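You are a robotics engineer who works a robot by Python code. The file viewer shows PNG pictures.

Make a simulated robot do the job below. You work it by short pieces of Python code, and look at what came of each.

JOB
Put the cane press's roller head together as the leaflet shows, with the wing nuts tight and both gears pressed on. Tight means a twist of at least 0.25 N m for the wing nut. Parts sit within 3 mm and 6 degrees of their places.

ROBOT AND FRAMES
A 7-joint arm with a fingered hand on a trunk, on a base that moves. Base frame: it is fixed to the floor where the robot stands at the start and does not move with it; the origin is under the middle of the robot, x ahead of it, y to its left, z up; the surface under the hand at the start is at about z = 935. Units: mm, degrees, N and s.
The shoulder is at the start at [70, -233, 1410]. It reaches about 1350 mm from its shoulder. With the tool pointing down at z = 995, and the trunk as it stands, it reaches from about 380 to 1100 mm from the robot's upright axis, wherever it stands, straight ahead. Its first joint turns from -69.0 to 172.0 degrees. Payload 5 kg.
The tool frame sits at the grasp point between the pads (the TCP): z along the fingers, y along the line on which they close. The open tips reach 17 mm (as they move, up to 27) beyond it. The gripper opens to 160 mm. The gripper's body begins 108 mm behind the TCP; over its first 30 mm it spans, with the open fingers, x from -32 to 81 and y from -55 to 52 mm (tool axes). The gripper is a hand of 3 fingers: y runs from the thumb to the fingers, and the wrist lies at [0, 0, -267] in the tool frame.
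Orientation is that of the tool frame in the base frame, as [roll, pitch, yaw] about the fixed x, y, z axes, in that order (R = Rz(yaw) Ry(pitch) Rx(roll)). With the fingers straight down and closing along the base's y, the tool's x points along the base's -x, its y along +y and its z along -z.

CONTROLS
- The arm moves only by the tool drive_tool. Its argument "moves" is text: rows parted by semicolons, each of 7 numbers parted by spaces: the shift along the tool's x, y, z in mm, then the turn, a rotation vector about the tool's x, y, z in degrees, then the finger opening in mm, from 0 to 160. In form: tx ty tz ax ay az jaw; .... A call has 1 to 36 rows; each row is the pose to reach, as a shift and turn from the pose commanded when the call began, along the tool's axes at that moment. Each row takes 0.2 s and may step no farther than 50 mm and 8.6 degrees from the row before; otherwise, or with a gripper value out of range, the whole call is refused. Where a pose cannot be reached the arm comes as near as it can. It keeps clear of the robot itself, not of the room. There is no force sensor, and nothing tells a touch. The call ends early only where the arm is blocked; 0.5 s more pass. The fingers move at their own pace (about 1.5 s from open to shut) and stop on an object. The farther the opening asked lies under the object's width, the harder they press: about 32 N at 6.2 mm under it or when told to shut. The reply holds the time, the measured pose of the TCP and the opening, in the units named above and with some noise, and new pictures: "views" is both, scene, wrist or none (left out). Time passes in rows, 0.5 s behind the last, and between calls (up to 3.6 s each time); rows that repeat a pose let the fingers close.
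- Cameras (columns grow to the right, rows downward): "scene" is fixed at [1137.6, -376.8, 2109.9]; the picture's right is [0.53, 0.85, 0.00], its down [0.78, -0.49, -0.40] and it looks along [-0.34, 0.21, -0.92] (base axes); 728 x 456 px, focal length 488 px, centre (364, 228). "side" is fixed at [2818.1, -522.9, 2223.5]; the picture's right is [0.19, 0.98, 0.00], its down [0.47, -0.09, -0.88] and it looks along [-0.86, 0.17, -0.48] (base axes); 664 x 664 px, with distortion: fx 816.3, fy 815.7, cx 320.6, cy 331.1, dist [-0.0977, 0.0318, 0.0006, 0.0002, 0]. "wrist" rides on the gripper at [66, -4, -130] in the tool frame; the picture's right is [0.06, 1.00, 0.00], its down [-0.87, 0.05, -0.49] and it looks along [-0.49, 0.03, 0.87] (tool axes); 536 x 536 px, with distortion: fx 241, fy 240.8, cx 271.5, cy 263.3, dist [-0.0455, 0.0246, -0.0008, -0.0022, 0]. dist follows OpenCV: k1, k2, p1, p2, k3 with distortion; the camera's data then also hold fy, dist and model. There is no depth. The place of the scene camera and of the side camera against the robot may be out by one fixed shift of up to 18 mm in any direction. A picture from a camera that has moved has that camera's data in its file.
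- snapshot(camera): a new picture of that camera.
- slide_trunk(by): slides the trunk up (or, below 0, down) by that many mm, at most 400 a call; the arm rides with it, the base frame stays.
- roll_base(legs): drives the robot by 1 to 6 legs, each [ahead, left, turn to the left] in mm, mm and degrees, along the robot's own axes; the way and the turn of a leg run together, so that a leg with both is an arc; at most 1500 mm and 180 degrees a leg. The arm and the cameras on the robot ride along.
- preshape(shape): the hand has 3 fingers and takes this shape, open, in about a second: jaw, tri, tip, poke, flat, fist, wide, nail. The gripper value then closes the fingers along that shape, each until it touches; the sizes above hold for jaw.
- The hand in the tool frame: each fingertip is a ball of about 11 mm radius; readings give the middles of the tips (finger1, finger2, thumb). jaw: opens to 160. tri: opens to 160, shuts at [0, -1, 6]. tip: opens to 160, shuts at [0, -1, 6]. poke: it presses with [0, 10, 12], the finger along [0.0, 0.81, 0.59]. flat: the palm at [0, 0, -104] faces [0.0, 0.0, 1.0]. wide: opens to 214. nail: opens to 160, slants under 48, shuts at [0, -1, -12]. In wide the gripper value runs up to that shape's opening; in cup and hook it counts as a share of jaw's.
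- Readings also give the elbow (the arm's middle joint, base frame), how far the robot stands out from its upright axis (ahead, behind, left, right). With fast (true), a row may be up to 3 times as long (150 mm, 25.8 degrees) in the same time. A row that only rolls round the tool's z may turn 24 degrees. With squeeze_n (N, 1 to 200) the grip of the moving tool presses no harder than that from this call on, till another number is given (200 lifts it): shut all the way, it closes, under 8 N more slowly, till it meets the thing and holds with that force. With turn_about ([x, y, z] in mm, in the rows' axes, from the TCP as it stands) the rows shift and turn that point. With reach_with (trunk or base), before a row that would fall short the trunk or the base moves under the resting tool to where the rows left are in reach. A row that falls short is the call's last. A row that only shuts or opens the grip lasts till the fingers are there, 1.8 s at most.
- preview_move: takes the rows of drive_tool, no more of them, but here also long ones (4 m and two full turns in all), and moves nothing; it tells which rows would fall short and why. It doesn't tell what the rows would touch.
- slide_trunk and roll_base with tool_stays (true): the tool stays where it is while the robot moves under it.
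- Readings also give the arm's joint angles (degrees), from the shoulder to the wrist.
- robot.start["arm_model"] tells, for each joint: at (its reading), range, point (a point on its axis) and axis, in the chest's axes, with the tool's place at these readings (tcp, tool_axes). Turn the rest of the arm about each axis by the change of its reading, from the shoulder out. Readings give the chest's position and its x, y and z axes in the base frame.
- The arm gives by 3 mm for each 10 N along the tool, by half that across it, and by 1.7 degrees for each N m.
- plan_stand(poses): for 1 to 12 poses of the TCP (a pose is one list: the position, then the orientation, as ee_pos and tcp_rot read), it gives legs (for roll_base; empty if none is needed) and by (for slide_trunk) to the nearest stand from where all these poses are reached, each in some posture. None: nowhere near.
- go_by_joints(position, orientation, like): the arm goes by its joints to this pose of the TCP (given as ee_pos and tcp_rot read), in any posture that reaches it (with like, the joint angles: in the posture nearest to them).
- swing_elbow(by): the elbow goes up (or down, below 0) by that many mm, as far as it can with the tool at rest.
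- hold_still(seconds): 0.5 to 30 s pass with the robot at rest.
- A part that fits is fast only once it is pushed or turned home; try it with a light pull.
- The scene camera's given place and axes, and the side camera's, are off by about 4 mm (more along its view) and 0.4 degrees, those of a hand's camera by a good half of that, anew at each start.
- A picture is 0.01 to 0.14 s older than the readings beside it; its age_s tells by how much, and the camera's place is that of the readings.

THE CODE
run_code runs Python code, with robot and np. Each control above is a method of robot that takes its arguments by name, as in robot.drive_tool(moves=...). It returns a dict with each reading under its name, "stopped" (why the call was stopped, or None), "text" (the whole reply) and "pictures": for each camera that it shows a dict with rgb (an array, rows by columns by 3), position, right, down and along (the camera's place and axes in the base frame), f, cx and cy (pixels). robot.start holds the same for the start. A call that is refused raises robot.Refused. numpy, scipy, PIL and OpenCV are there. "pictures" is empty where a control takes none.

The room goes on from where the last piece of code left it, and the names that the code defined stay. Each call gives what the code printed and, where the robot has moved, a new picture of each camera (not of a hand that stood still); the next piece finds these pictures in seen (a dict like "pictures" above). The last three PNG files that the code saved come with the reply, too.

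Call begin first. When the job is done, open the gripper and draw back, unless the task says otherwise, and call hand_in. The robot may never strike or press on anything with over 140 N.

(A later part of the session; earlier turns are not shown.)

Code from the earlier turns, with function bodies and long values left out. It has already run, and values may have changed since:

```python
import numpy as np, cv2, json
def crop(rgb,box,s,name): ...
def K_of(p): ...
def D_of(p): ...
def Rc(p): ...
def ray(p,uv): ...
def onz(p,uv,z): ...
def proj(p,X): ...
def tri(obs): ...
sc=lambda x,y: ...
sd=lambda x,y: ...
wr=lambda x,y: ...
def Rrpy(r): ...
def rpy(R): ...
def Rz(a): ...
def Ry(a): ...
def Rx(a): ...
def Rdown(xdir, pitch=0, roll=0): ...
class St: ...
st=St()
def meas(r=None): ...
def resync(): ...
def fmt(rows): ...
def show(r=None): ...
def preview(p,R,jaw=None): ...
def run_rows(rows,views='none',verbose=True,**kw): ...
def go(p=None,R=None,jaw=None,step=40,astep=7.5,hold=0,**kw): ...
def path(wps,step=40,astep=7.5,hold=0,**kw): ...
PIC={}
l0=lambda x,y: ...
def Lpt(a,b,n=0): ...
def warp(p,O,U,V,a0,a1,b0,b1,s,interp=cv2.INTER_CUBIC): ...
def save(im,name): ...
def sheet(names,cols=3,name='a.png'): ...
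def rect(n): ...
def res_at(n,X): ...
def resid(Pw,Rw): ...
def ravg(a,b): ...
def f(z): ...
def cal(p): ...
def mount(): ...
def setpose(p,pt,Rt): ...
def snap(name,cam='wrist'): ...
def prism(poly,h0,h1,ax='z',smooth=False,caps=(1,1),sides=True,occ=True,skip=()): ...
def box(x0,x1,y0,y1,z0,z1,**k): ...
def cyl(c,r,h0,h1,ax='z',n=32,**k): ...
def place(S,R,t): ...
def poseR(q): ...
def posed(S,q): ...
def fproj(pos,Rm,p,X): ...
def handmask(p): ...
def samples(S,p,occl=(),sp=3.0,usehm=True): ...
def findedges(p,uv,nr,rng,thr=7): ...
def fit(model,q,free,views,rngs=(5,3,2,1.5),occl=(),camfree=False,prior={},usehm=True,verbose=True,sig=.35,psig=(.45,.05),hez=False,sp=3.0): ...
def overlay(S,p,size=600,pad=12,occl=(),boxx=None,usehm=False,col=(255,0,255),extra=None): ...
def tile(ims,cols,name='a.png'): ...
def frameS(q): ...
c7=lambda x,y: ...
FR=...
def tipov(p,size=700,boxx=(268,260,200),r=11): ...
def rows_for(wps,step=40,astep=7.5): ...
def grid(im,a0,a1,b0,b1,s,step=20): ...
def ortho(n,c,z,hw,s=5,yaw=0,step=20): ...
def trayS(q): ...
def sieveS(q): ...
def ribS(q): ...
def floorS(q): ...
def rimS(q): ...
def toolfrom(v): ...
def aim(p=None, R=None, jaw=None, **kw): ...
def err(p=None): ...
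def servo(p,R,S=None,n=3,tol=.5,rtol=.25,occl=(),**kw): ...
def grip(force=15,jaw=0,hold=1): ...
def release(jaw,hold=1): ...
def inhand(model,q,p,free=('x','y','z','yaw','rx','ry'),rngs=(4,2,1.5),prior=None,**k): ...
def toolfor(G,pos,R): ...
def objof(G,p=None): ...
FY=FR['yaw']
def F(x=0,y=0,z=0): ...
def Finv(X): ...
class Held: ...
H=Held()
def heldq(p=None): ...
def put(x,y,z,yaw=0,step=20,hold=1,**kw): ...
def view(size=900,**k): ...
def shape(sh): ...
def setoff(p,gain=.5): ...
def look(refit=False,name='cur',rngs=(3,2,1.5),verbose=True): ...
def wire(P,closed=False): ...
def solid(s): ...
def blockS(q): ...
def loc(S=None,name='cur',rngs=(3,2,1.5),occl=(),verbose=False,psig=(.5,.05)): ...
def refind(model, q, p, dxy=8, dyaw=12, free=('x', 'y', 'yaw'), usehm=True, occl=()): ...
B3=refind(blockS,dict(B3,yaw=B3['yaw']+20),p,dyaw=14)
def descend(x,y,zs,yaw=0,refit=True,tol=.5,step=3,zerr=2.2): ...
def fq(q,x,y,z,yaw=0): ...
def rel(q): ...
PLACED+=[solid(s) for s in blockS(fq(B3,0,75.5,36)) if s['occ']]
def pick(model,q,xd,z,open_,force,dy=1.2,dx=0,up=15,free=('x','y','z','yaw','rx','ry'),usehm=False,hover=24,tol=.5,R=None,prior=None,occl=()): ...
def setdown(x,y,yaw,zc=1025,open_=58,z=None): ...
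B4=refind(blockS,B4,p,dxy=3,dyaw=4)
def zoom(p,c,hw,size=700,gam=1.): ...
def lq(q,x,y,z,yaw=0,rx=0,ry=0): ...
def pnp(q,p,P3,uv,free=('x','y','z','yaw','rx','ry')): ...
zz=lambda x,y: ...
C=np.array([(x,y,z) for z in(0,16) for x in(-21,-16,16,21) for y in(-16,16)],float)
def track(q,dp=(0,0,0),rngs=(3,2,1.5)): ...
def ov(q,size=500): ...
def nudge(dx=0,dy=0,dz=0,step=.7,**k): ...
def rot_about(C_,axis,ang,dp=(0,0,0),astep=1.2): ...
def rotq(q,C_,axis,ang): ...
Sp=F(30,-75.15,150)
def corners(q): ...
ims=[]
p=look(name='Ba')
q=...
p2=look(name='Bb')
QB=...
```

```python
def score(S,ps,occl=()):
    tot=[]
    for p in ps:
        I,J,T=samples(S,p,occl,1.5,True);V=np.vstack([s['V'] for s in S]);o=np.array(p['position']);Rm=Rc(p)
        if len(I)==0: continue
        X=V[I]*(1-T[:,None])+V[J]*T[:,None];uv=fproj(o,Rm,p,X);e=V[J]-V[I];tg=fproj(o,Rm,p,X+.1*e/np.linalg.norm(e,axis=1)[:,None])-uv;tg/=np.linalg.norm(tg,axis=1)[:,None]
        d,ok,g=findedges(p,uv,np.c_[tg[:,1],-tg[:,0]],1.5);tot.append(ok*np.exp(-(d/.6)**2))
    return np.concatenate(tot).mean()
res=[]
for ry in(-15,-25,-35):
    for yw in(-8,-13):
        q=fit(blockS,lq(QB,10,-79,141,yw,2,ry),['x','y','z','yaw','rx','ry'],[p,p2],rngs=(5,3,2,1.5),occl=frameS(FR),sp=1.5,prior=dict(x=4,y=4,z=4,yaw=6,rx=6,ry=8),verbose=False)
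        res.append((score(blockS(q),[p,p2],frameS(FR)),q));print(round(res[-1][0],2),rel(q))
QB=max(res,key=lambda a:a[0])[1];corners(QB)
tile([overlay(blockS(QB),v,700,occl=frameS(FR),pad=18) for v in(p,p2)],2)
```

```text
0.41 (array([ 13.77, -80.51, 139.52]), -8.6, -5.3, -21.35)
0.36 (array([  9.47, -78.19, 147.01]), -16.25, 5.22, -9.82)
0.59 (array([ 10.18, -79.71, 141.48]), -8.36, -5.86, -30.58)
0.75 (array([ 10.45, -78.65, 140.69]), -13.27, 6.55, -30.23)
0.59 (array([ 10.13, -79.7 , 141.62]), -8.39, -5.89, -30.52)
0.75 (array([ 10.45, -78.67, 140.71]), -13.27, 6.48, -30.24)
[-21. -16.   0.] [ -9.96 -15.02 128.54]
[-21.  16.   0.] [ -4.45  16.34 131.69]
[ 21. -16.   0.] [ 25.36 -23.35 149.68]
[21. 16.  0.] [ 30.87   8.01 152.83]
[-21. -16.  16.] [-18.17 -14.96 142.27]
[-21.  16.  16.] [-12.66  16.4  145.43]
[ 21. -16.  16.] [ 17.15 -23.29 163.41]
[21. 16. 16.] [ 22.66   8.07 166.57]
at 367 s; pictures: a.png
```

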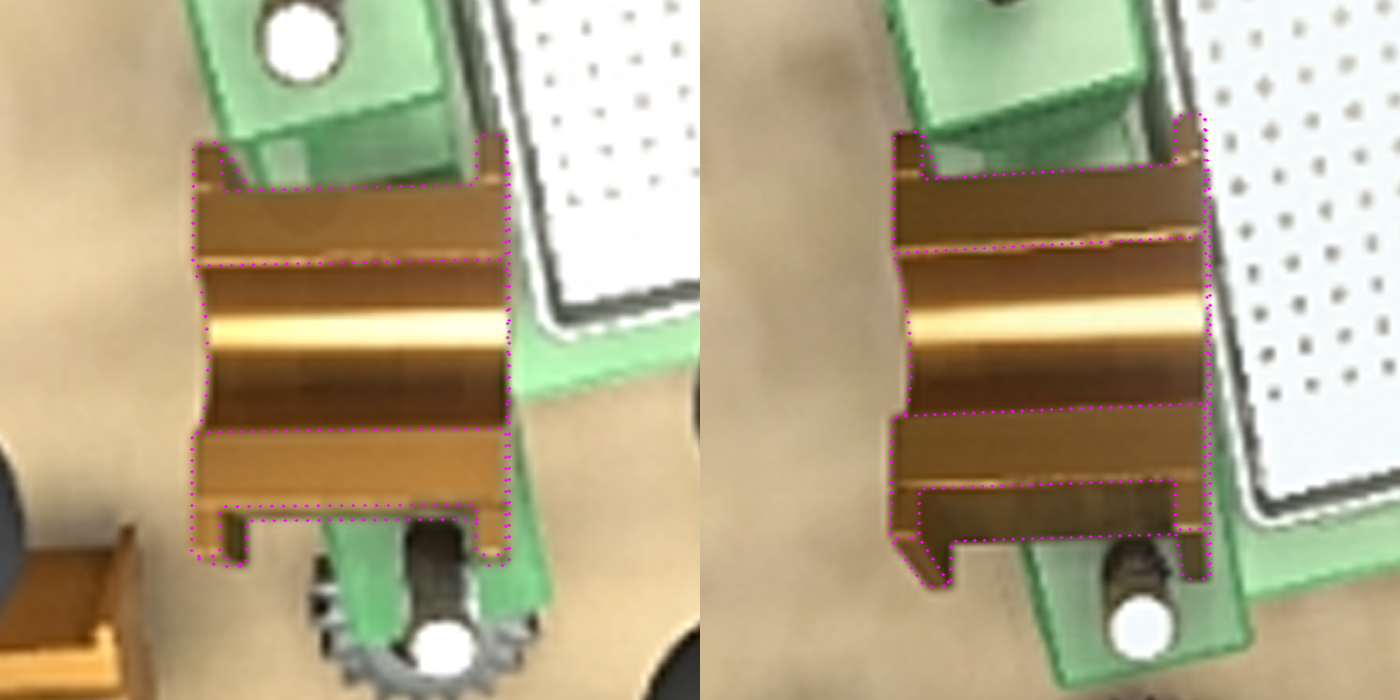

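```python
Rb=poseR(QB);Ob=np.array([QB['x'],QB['y'],QB['z']]);Rg=Rb@Rdown(180)
def tb(z,dx=0): return Ob+Rb@np.array([dx,1.5,z])
aim(tb(70),Rg,jaw=42,step=15,astep=6,verbose=False);QB2=track(QB);a=ov(QB2,600)
Rb=poseR(QB2);Ob=np.array([QB2['x'],QB2['y'],QB2['z']]);print(rel(QB2))
if np.linalg.norm(Ob-[QB['x'],QB['y'],QB['z']])<2.5:
    Rb=poseR(QB);Ob=np.array([QB['x'],QB['y'],QB['z']])
    aim(tb(38),Rg,step=12,verbose=False,hold=1);QB2=track(QB);print(err())
    tile([a,ov(QB2,600)],2)
else: tile([a],1)
```

```text
block (array([ 10.15, -78.64, 140.84]), -12.96, 5.71, -29.34) off [-0.5  -1.11 -1.6 ] open 43.1 tips/blk [[-14.1, 32.7, 63.5], [16.2, 32.8, 63.4], [0.7, -32.0, 64.3]]
(array([ 10.15, -78.64, 140.84]), -12.96, 5.71, -29.34)
block (array([ 10.19, -78.7 , 140.84]), -13.07, 6.0, -29.58) off [ 0.11 -1.55 -2.33] open 43.1 tips/blk [[-15.1, 32.7, 31.0], [15.2, 32.9, 30.9], [-0.1, -32.0, 32.4]]
[ 0.69 -0.29 -0.73 -0.   -0.36 -0.02]
at 370 s; pictures: scene, wrist, side, a.png
```

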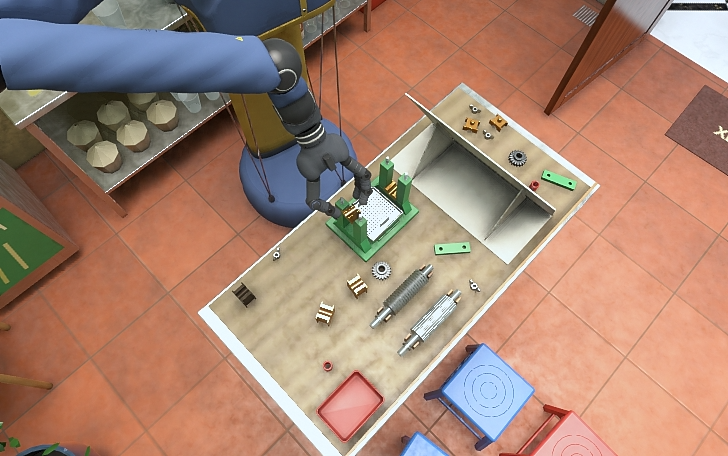

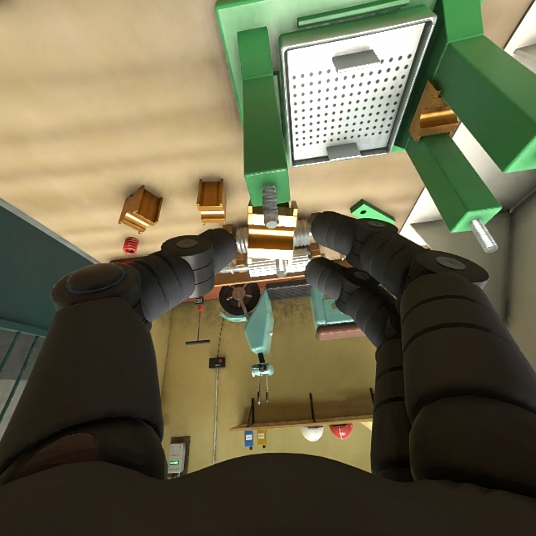

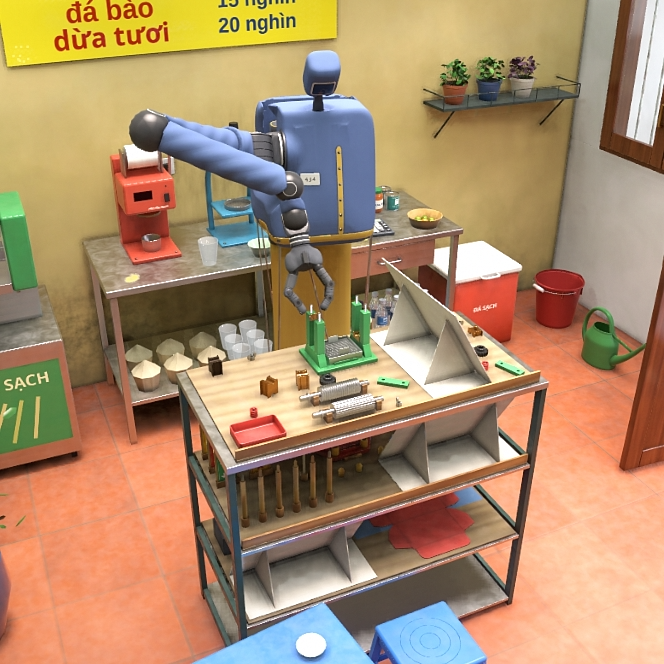

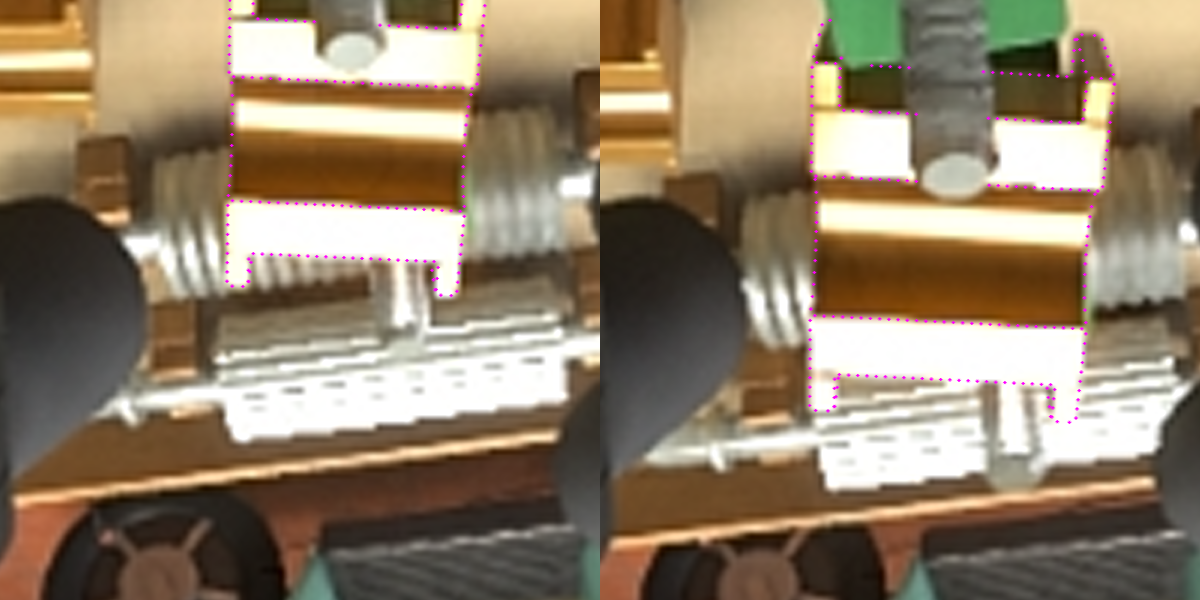

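```python
aim(tb(20),Rg,step=5,verbose=False,hold=1);QB2=track(QB);print(err())
aim(tb(10.5),Rg,step=4,verbose=False,hold=1);QB2=track(QB);print(err())
if np.abs(err()[:3]).max()>.6: aim(tb(10.5),Rg,step=4,verbose=False,hold=1);QB2=track(QB);print(err())
grip(14);QB2=track(QB2);a=ov(QB2,600)
pt,Rt=PIC['cur']['tool'];H.model=blockS;H.dims=dict(B4,bot=1);H.usehm=False;H.free=('x','y','z','yaw','rx','ry')
H.G=(Rt.T@(np.array([QB2['x'],QB2['y'],QB2['z']])-pt),Rt.T@poseR(QB2));print(H.G[0])
tile([a],1)
```

```text
block (array([ 10.52, -78.71, 140.81]), -13.24, 6.32, -30.12) off [-0.51 -1.3  -1.96] open 43.1 tips/blk [[-15.7, 33.4, 14.7], [14.6, 33.6, 14.3], [-0.6, -31.3, 16.3]]
[-0.65  0.11  0.37 -0.08 -0.28 -0.1 ]
block (array([ 10.44, -78.75, 140.78]), -13.18, 5.98, -29.85) off [-1.07 -0.66 -1.8 ] open 43.2 tips/blk [[-15.9, 33.8, 5.4], [14.4, 34.1, 4.9], [-0.7, -30.8, 6.2]]
[-0.69  0.5   0.15  0.12  0.06  0.25]
block (array([ 10.74, -78.7 , 140.71]), -13.05, 6.64, -30.22) off [-1.1  -0.92 -2.34] open 43.2 tips/blk [[-15.7, 32.9, 4.4], [14.6, 33.2, 3.8], [-0.6, -31.7, 5.9]]
[ 0.03 -0.26 -0.54  0.14  0.08  0.28]
grip: open 28.9 tips [ 15.5  23.1   6.2 -14.7  23.7   5.7   0.2 -25.5   4.7] pos err [-2.18 -0.7  -2.11]
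block (array([  9.67, -78.66, 140.66]), -12.02, 5.46, -31.1) off [-1.15 -0.98 -2.62] open 28.9 tips/blk [[-14.8, 24.6, 3.8], [15.4, 24.7, 3.8], [-0.3, -24.3, 4.5]]
[ 0.25 -1.27  9.46]
at 375 s; pictures: scene, wrist, side, a.png
```

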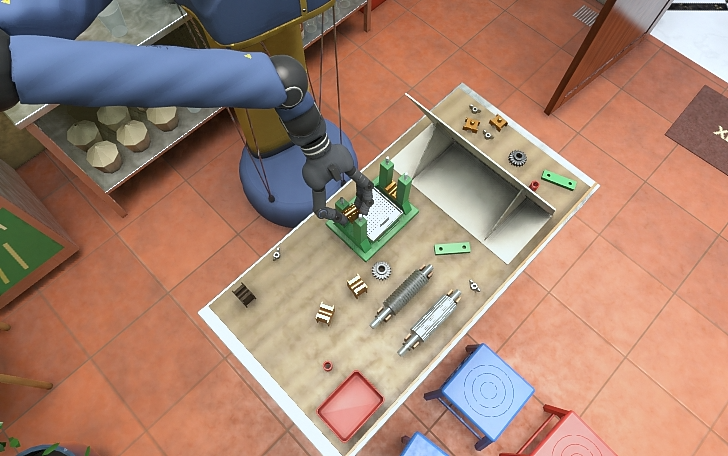

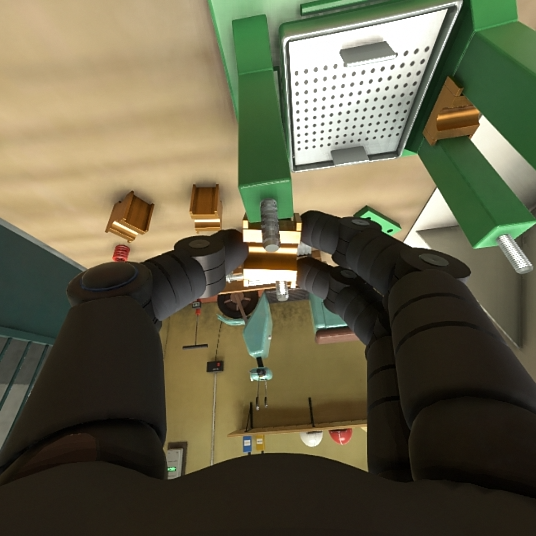

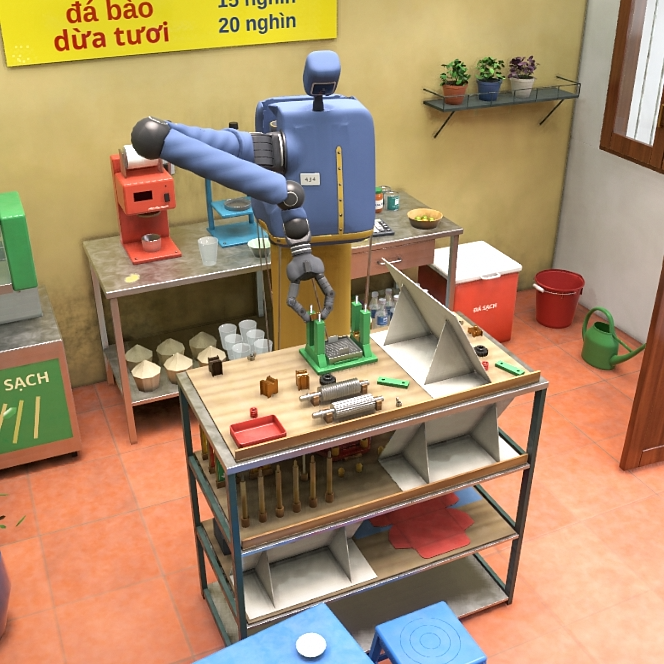

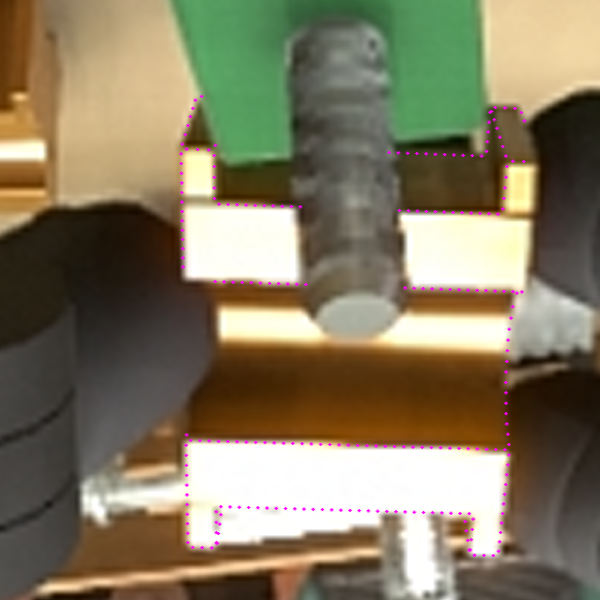

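```python
nudge(0,-.5,3,step=1);nudge(-2,0,10,step=2);nudge(0,0,35,step=6);print(st.last['opening'])
put(0,-75.15,185,0,step=10,astep=4);look(True)
put(0,-75.15,160,0,step=8);look(True)
ok=descend(0,-75.15,[151,147,145.5],tol=.45)
if ok and abs(H.loc[0])<.6 and abs(H.loc[1]+75.15)<.6: ok=descend(0,-75.15,[142,138,132,126])
tile([view(boxx=(268,240,90))],1)
```

```text
28.9
 part [ -1.1  -75.67 184.85] yaw -0.35 tilt [ 0.42 -0.08] | G [ 0.31 -1.34  9.57] off [-2.13 -1.46 -2.66] open 28.9
 part [ -0.36 -74.13 160.23] yaw 0.20 tilt [-0.37 -0.08] | G [ 0.13 -1.28  9.71] off [-2.68 -0.51 -2.28] open 28.9
 part [ -0.35 -76.03 150.76] yaw -0.30 tilt [-0.18  0.21] | G [ 0.   -1.28  9.85] off [-3.14 -1.36 -2.38] open 28.9
 part [  0.58 -74.66 151.31] yaw 0.07 tilt [-0.23  0.16] | G [ 0.02 -1.33  9.75] off [-2.58 -0.8  -2.17] open 28.9
 part [  0.54 -75.36 147.4 ] yaw 0.03 tilt [-0.21  0.21] | G [ 0.05 -1.34  9.7 ] off [-2.04 -0.96 -1.82] open 28.9
 part [ -0.21 -75.33 146.2 ] yaw 0.07 tilt [ 0.31 -0.16] | G [ 0.08 -1.31  9.74] off [-2.19 -1.21 -2.58] open 28.9
 part [ -0.   -74.41 146.41] yaw 0.15 tilt [0.02 0.11] | G [ 0.05 -1.32  9.78] off [-2.22 -0.45 -1.63] open 28.9
 part [  0.41 -75.66 145.26] yaw 0.05 tilt [0.02 0.1 ] | G [ 0.06 -1.32  9.75] off [-1.8  -0.92 -1.9 ] open 28.9
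 part [ -0.3  -75.42 141.14] yaw 0.23 tilt [-0.27  0.08] | G [-0.25 -0.99 10.07] off [-2.41 -1.5  -2.44] open 29.1
 part [  0.11 -74.51 137.81] yaw -0.06 tilt [-0.39  0.11] | G [-0.45 -0.96 10.11] off [-2.54 -0.9  -2.59] open 29.1
 part [  0.17 -75.32 138.23] yaw -0.38 tilt [-0.23 -0.23] | G [-0.51 -0.97 10.32] off [-2.43 -1.11 -2.14] open 29.1
 part [  0.19 -74.81 132.21] yaw -0.29 tilt [0.17 0.28] | G [-0.53 -1.   10.31] off [-2.22 -0.72 -1.94] open 29.2
 part [  0.08 -75.88 125.86] yaw -0.11 tilt [0.1  0.09] | G [-0.62 -0.85 10.06] off [-2.23 -1.55 -2.34] open 29.1
 part [  0.01 -75.86 125.84] yaw -0.10 tilt [-0.07  0.03] | G [-0.65 -0.86 10.03] off [-2.23 -2.24 -2.53] open 29.1
at 391 s; pictures: scene, wrist, side, a.png
```

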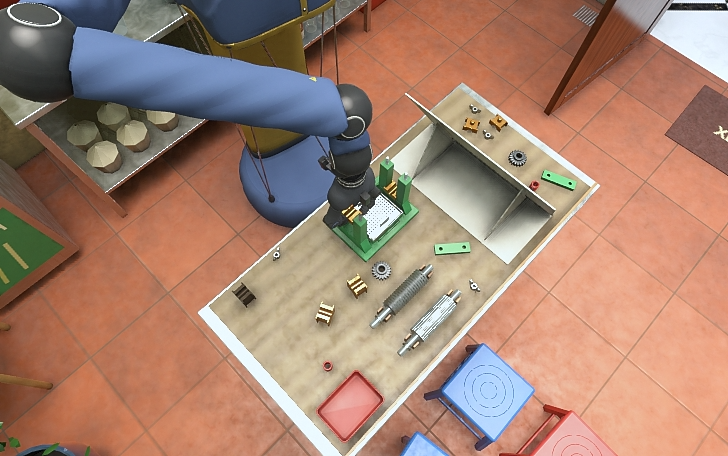

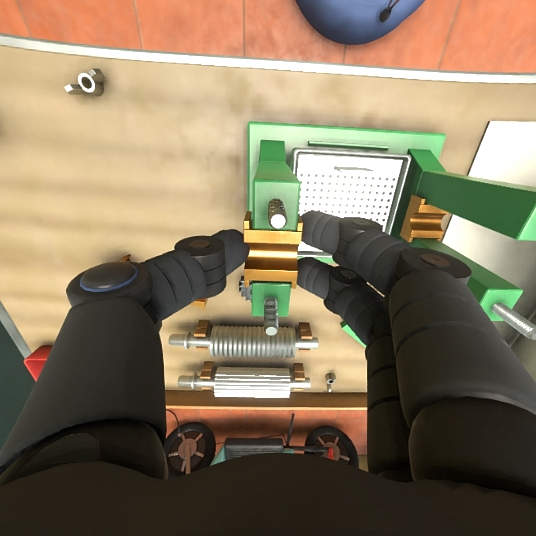

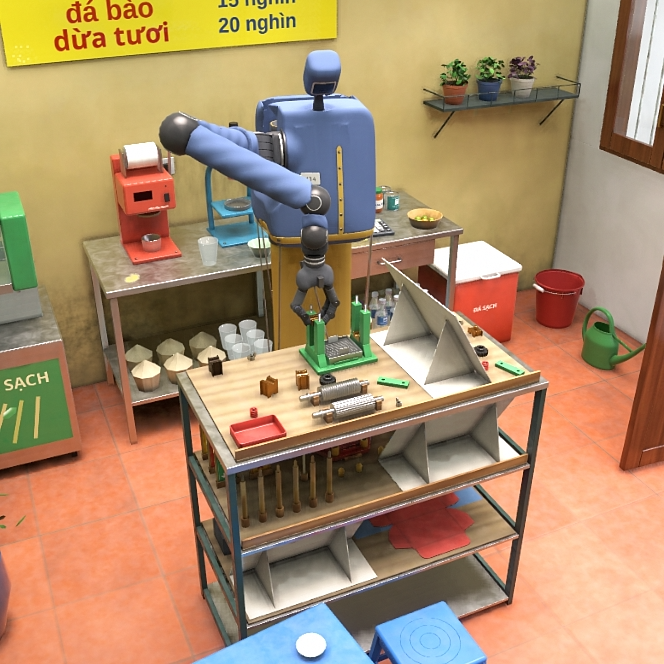

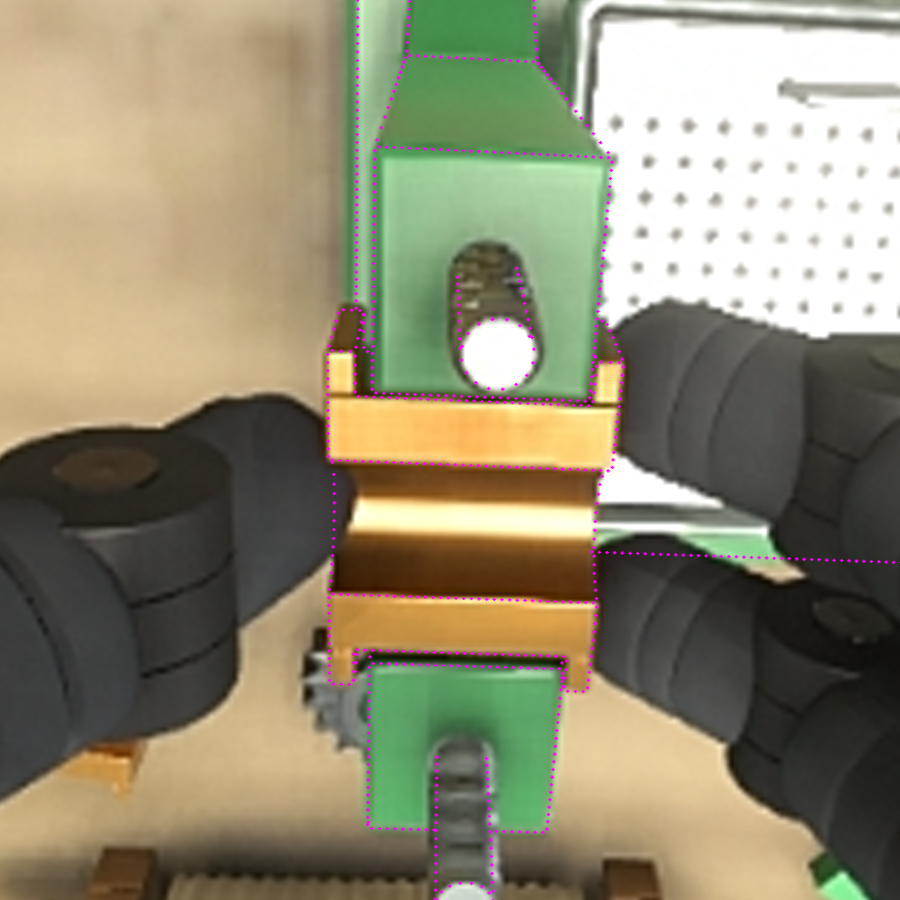

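```python
H.G=(np.array([0.05,-1.2,9.8]),H.G[1])
ok=descend(0,-75.15,[116,106,96,86,76,66,58,54],refit=False,tol=.8,step=4)
if ok:
    release(50);H.model=None
    go(st.p+[0,0,60],step=10,verbose=False);look();go(st.p+[0,0,70],step=20,verbose=False);look()
    aim(F(50,-65,196),Rdown(180+FY),verbose=False,hold=1);p=look()
    q=fit(blockS,fq(B3,0,-75,36),['x','y','z','yaw'],[p],rngs=(3,2,1.5),occl=frameS(FR),sp=1.5,prior=dict(x=1,y=1,z=3,yaw=2));print(rel(q))
    tile([overlay(blockS(q),p,700,occl=frameS(FR),pad=25)],1)
```

```text
part [ -0.65 -74.79 116.53] yaw -0.09 tilt [-0.04 -0.02] | G  off [-2.88 -1.88 -2.  ] open 29.1
 part [  0.3  -75.15 105.59] yaw -0.07 tilt [ 0.04 -0.02] | G  off [-2.57 -1.88 -2.41] open 29.1
 part [  0.32 -75.59  95.35] yaw -0.07 tilt [0.   0.01] | G  off [-2.25 -2.32 -3.06] open 29.1
 part [ -0.04 -74.72  86.23] yaw -0.12 tilt [0.05 0.01] | G  off [-2.28 -1.89 -2.83] open 29.1
 part [  0.19 -74.9   76.3 ] yaw 0.41 tilt [ 0.05 -0.02] | G  off [-2.09 -1.64 -2.52] open 29.1
 part [ -0.64 -75.48  65.57] yaw -0.13 tilt [-0.17 -0.41] | G  off [-2.76 -2.04 -2.94] open 29.1
 part [  0.06 -74.91  57.82] yaw -0.12 tilt [-0.18  0.2 ] | G  off [-2.72 -1.76 -3.13] open 29.1
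 part [  0.45 -75.3   54.13] yaw -0.07 tilt [-0.21  0.17] | G  off [-2.31 -1.89 -3.  ] open 29.1
release: open 48.5
 tool in frame [  1.07 -72.98 124.45] vis-read [-0.15 -0.1  -0.03] off [-2.07 -0.64 -2.48]
 tool in frame [  0.92 -75.35 194.14] vis-read [-0.63  0.13 -0.89] off [-2.22 -3.   -2.8 ]
 tool in frame [ 48.78 -64.11 196.8 ] vis-read [ 0.02 -1.14 -0.77] off [-3.45 -2.11 -2.  ]
n 130 med 0.20 x=730.38(0.10) y=-146.44(0.10) z=996.28(1.09) yaw=12.20(0.32) 
(array([  0.16, -75.03,  35.32]), -0.44, 0, 0)
at 403 s; pictures: scene, wrist, side, a.png
```

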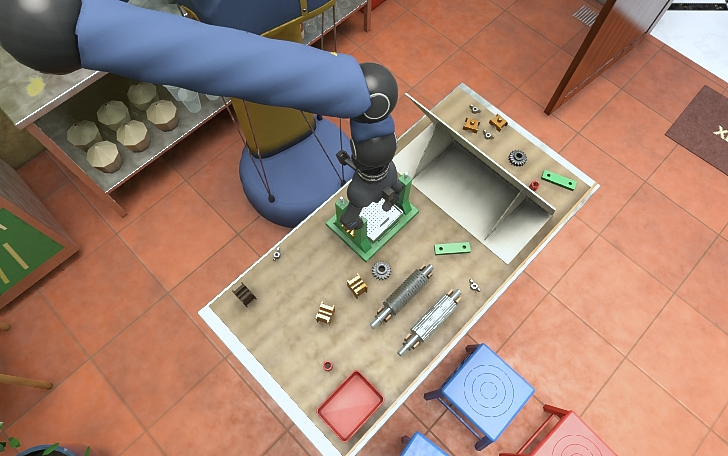

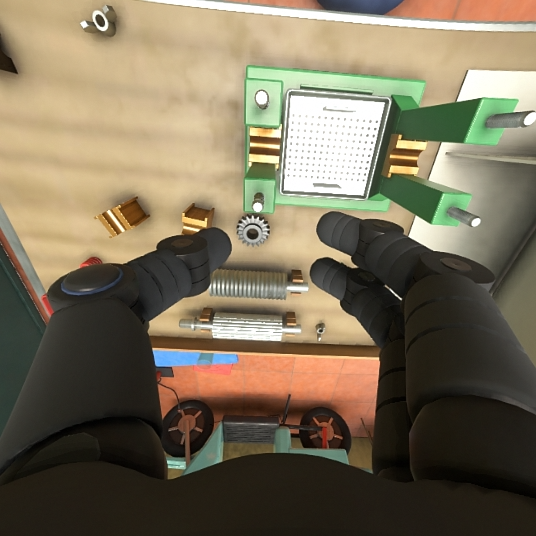

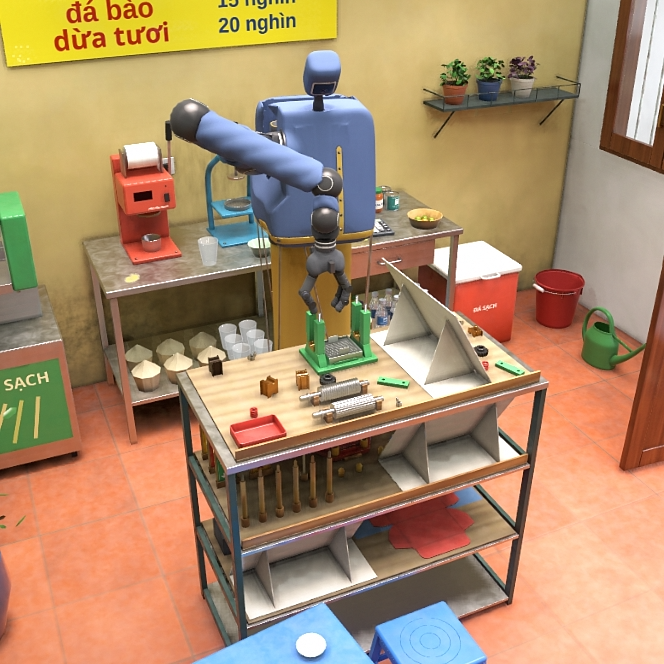

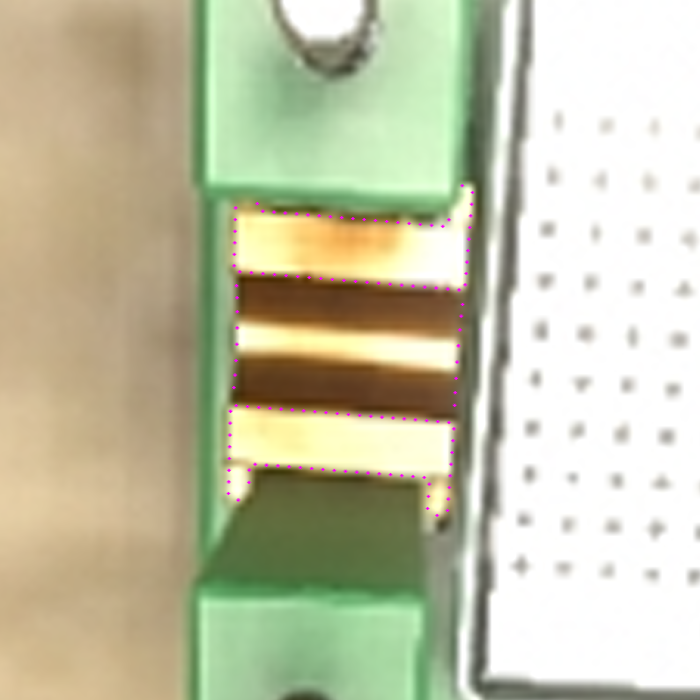

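```python
PLACED+=[solid(s) for s in blockS(fq(B3,0,-75,36)) if s['occ']]
go([900,-130,1150],Rdown(193),jaw=160,verbose=False,squeeze_n=40)
go([985,-110,1075],Rdown(193),hold=1,verbose=False);snap('R0')
go([1000,-190,1060],Rdown(193),hold=1,verbose=False);snap('R1')
go([960,-130,1075],Rdown(283),hold=1,verbose=False);snap('R2')
go([990,-260,1060],Rdown(283,-15),hold=1,verbose=False);snap('R3')
sheet(['R0','R1','R2','R3'],2)
tile([ortho(n,(975,-115),975,130,3.4,13,10) for n in('R0','R2')],2,'b.png')
```

```text
at 413 s; pictures: scene, wrist, side, a.png, b.png
```

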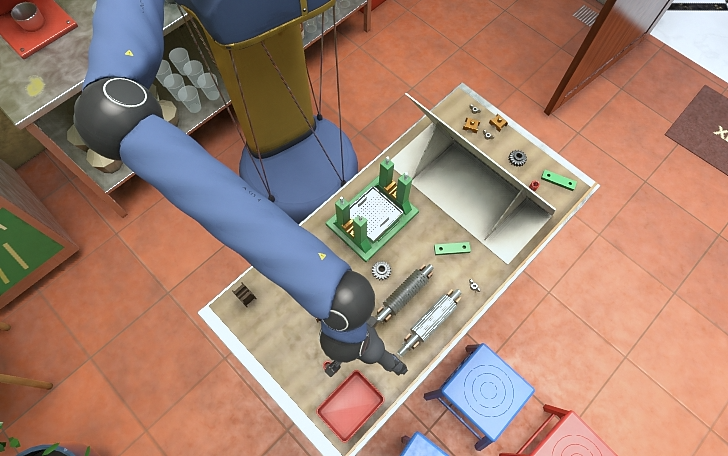

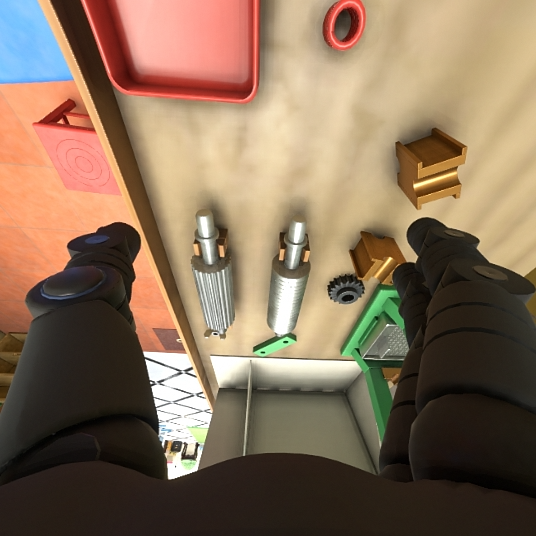

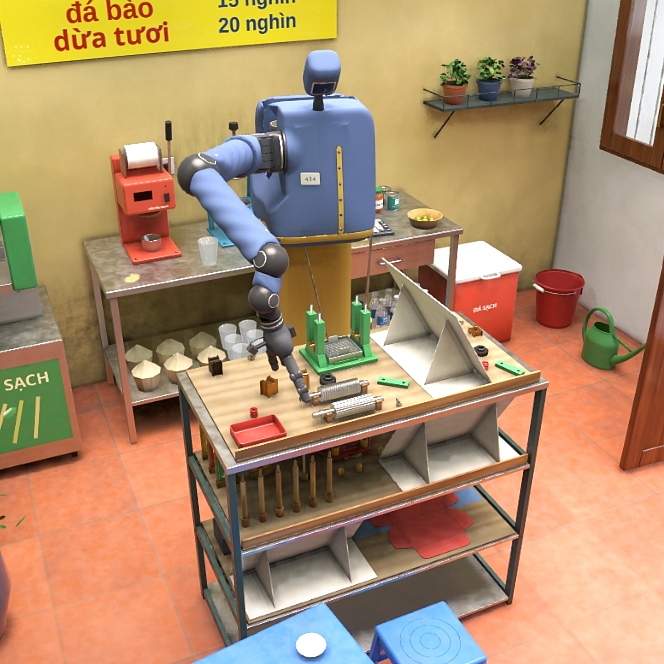

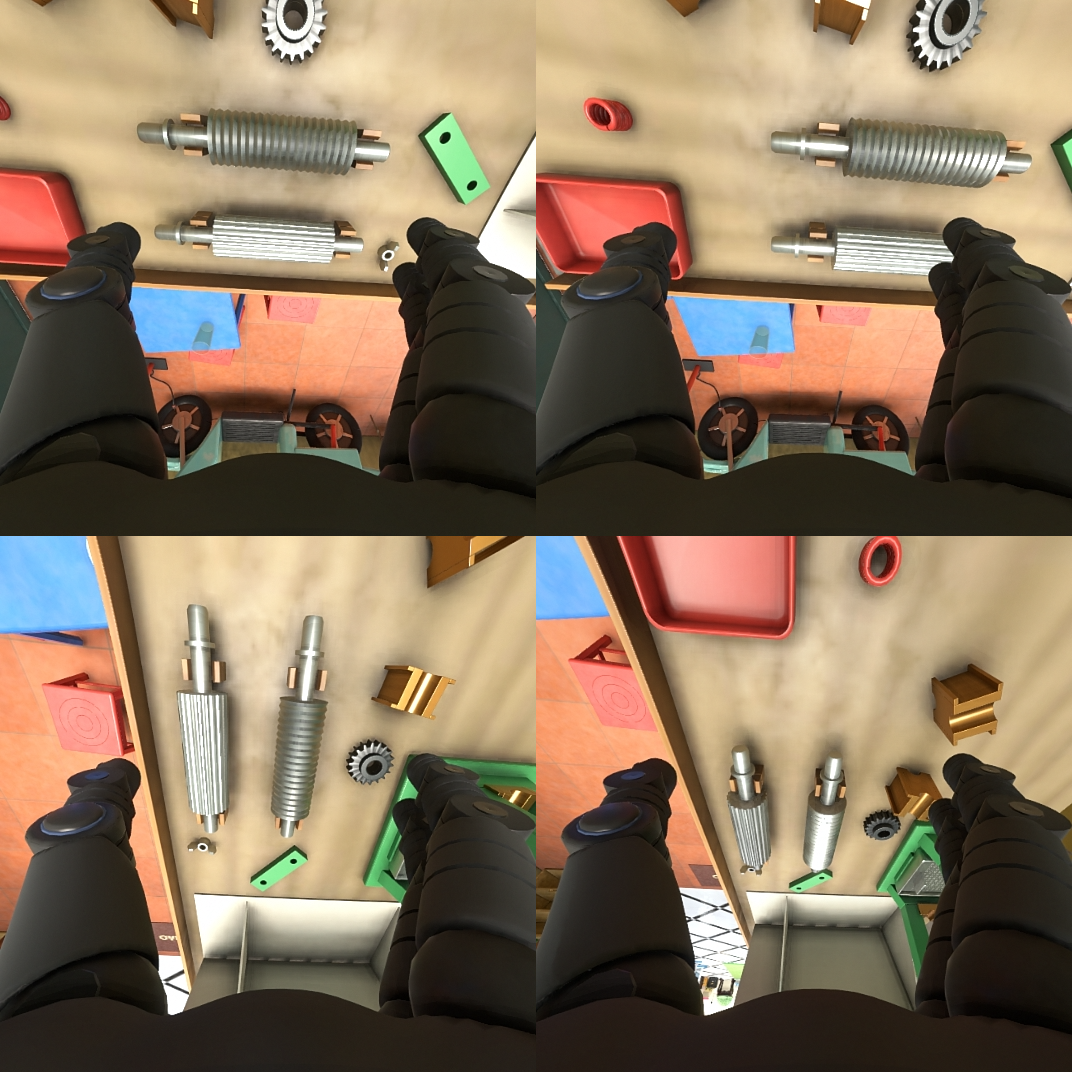

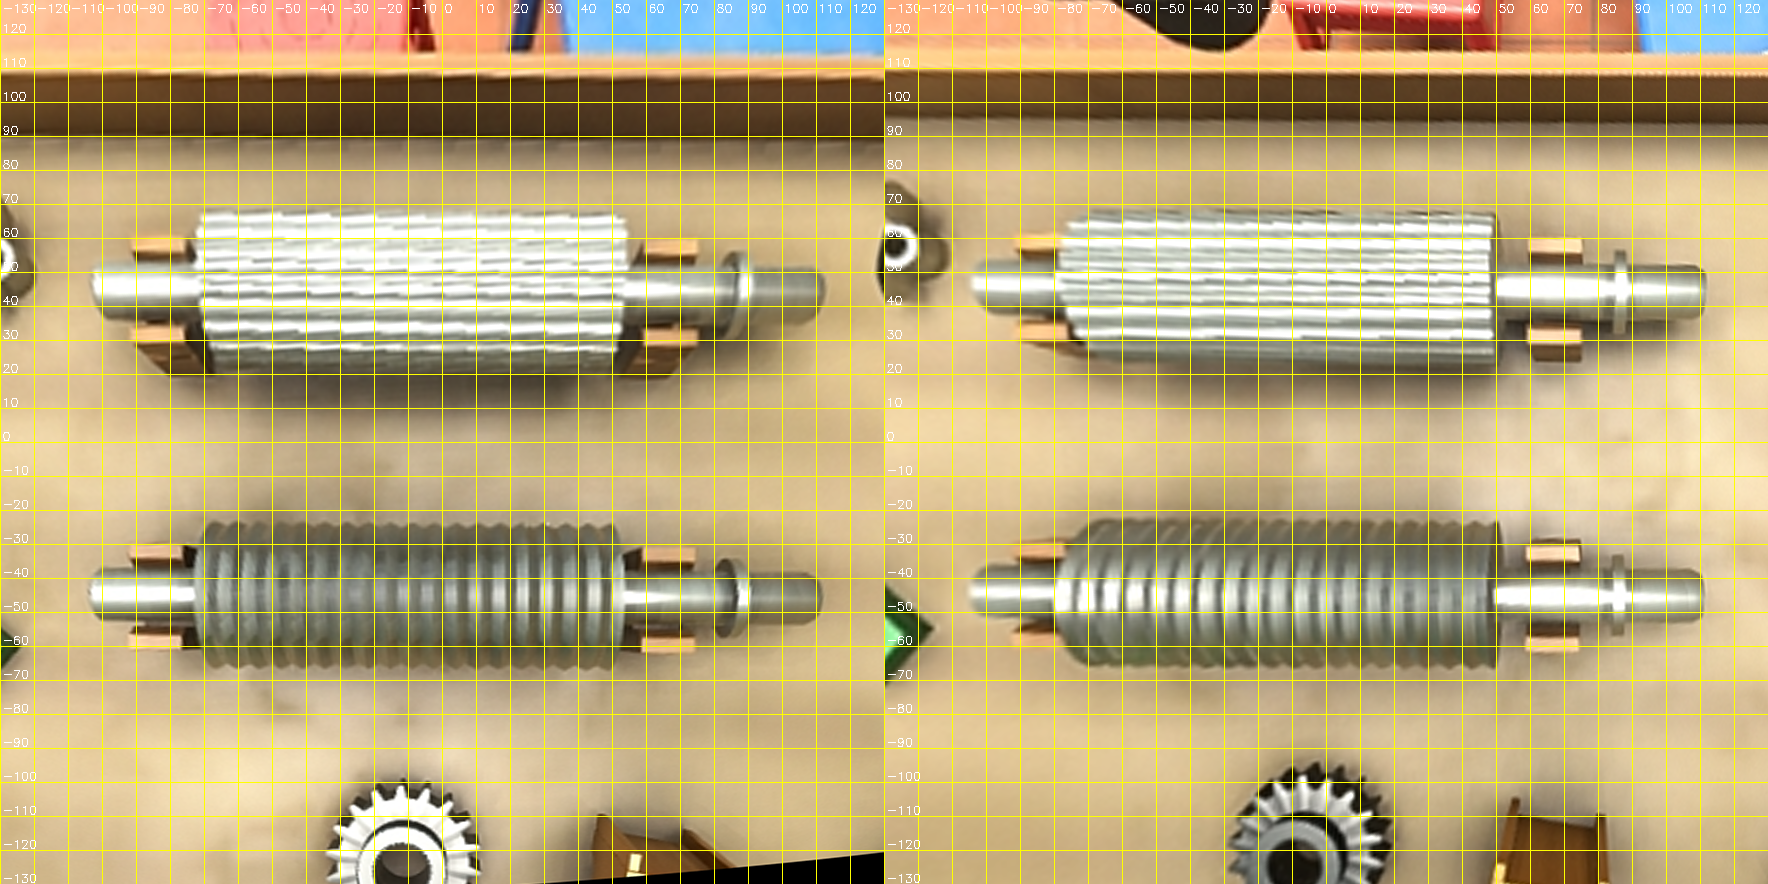

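```python
def rollS(q):
    S=[cyl((0,0),q['R'],-q['L'],q['L'],'y'),cyl((0,0),q['r'],q['L'],q['e1'],'y',caps=(0,0)),cyl((0,0),q['r']-1,q['e1']-1,q['e1'],'y',caps=(0,1),sides=False),
       cyl((0,0),q['r'],-q['c0'],-q['L'],'y',caps=(0,0)),cyl((0,0),q['rc'],-q['c1'],-q['c0'],'y'),cyl((0,0),q['r'],-q['e2']+3,-q['c1'],'y',caps=(0,0)),cyl((0,0),q['r']-1.3,-q['e2'],-q['e2']+3,'y',caps=(1,0),sides=False)]
    return posed(S,q)
c=np.array([975,-115,0])+Rz(13)@[-45,9.5,0]
R1=dict(x=c[0],y=c[1],z=975,yaw=13,R=21.5,L=58,r=8,e1=94.5,c0=94.5,c1=97.5,rc=11.5,e2=120.5)
RV=['R0','R1','R2','R3','M2','M3','B4a']
R1=fit(rollS,R1,['x','y','z','yaw','R','L','r','e1','c0','c1','rc','e2'],RV,rngs=(3,2,1.5),camfree=True,sp=2,usehm=True)
tile([overlay(rollS(R1),v,800,pad=6) for v in fit.views[:4]],2)
c=np.array([975,-115,0])+Rz(13)@[45.5,9,0]
R2=fit(rollS,dict(R1,x=c[0],y=c[1]),['x','y','z','yaw','R','L'],RV,rngs=(3,2,1.5),camfree=True,sp=2)
tile([overlay(rollS(R2),v,800,pad=6) for v in fit.views[:4]],2,'b.png')
```

```text
n 1806 med 0.25 x=929.57(0.20) y=-116.73(0.30) z=971.23(0.50) yaw=12.63(0.03) R=21.73(0.05) L=58.48(0.13) r=7.94(0.04) e1=94.56(30.00) c0=93.02(0.21) c1=96.45(0.21) rc=11.90(0.07) e2=119.64(0.25) 
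n 1436 med 0.30 x=1017.40(0.21) y=-96.86(0.22) z=970.99(0.28) yaw=12.84(0.04) R=21.26(0.06) L=58.57(0.08)
at 413 s; pictures: a.png, b.png
```

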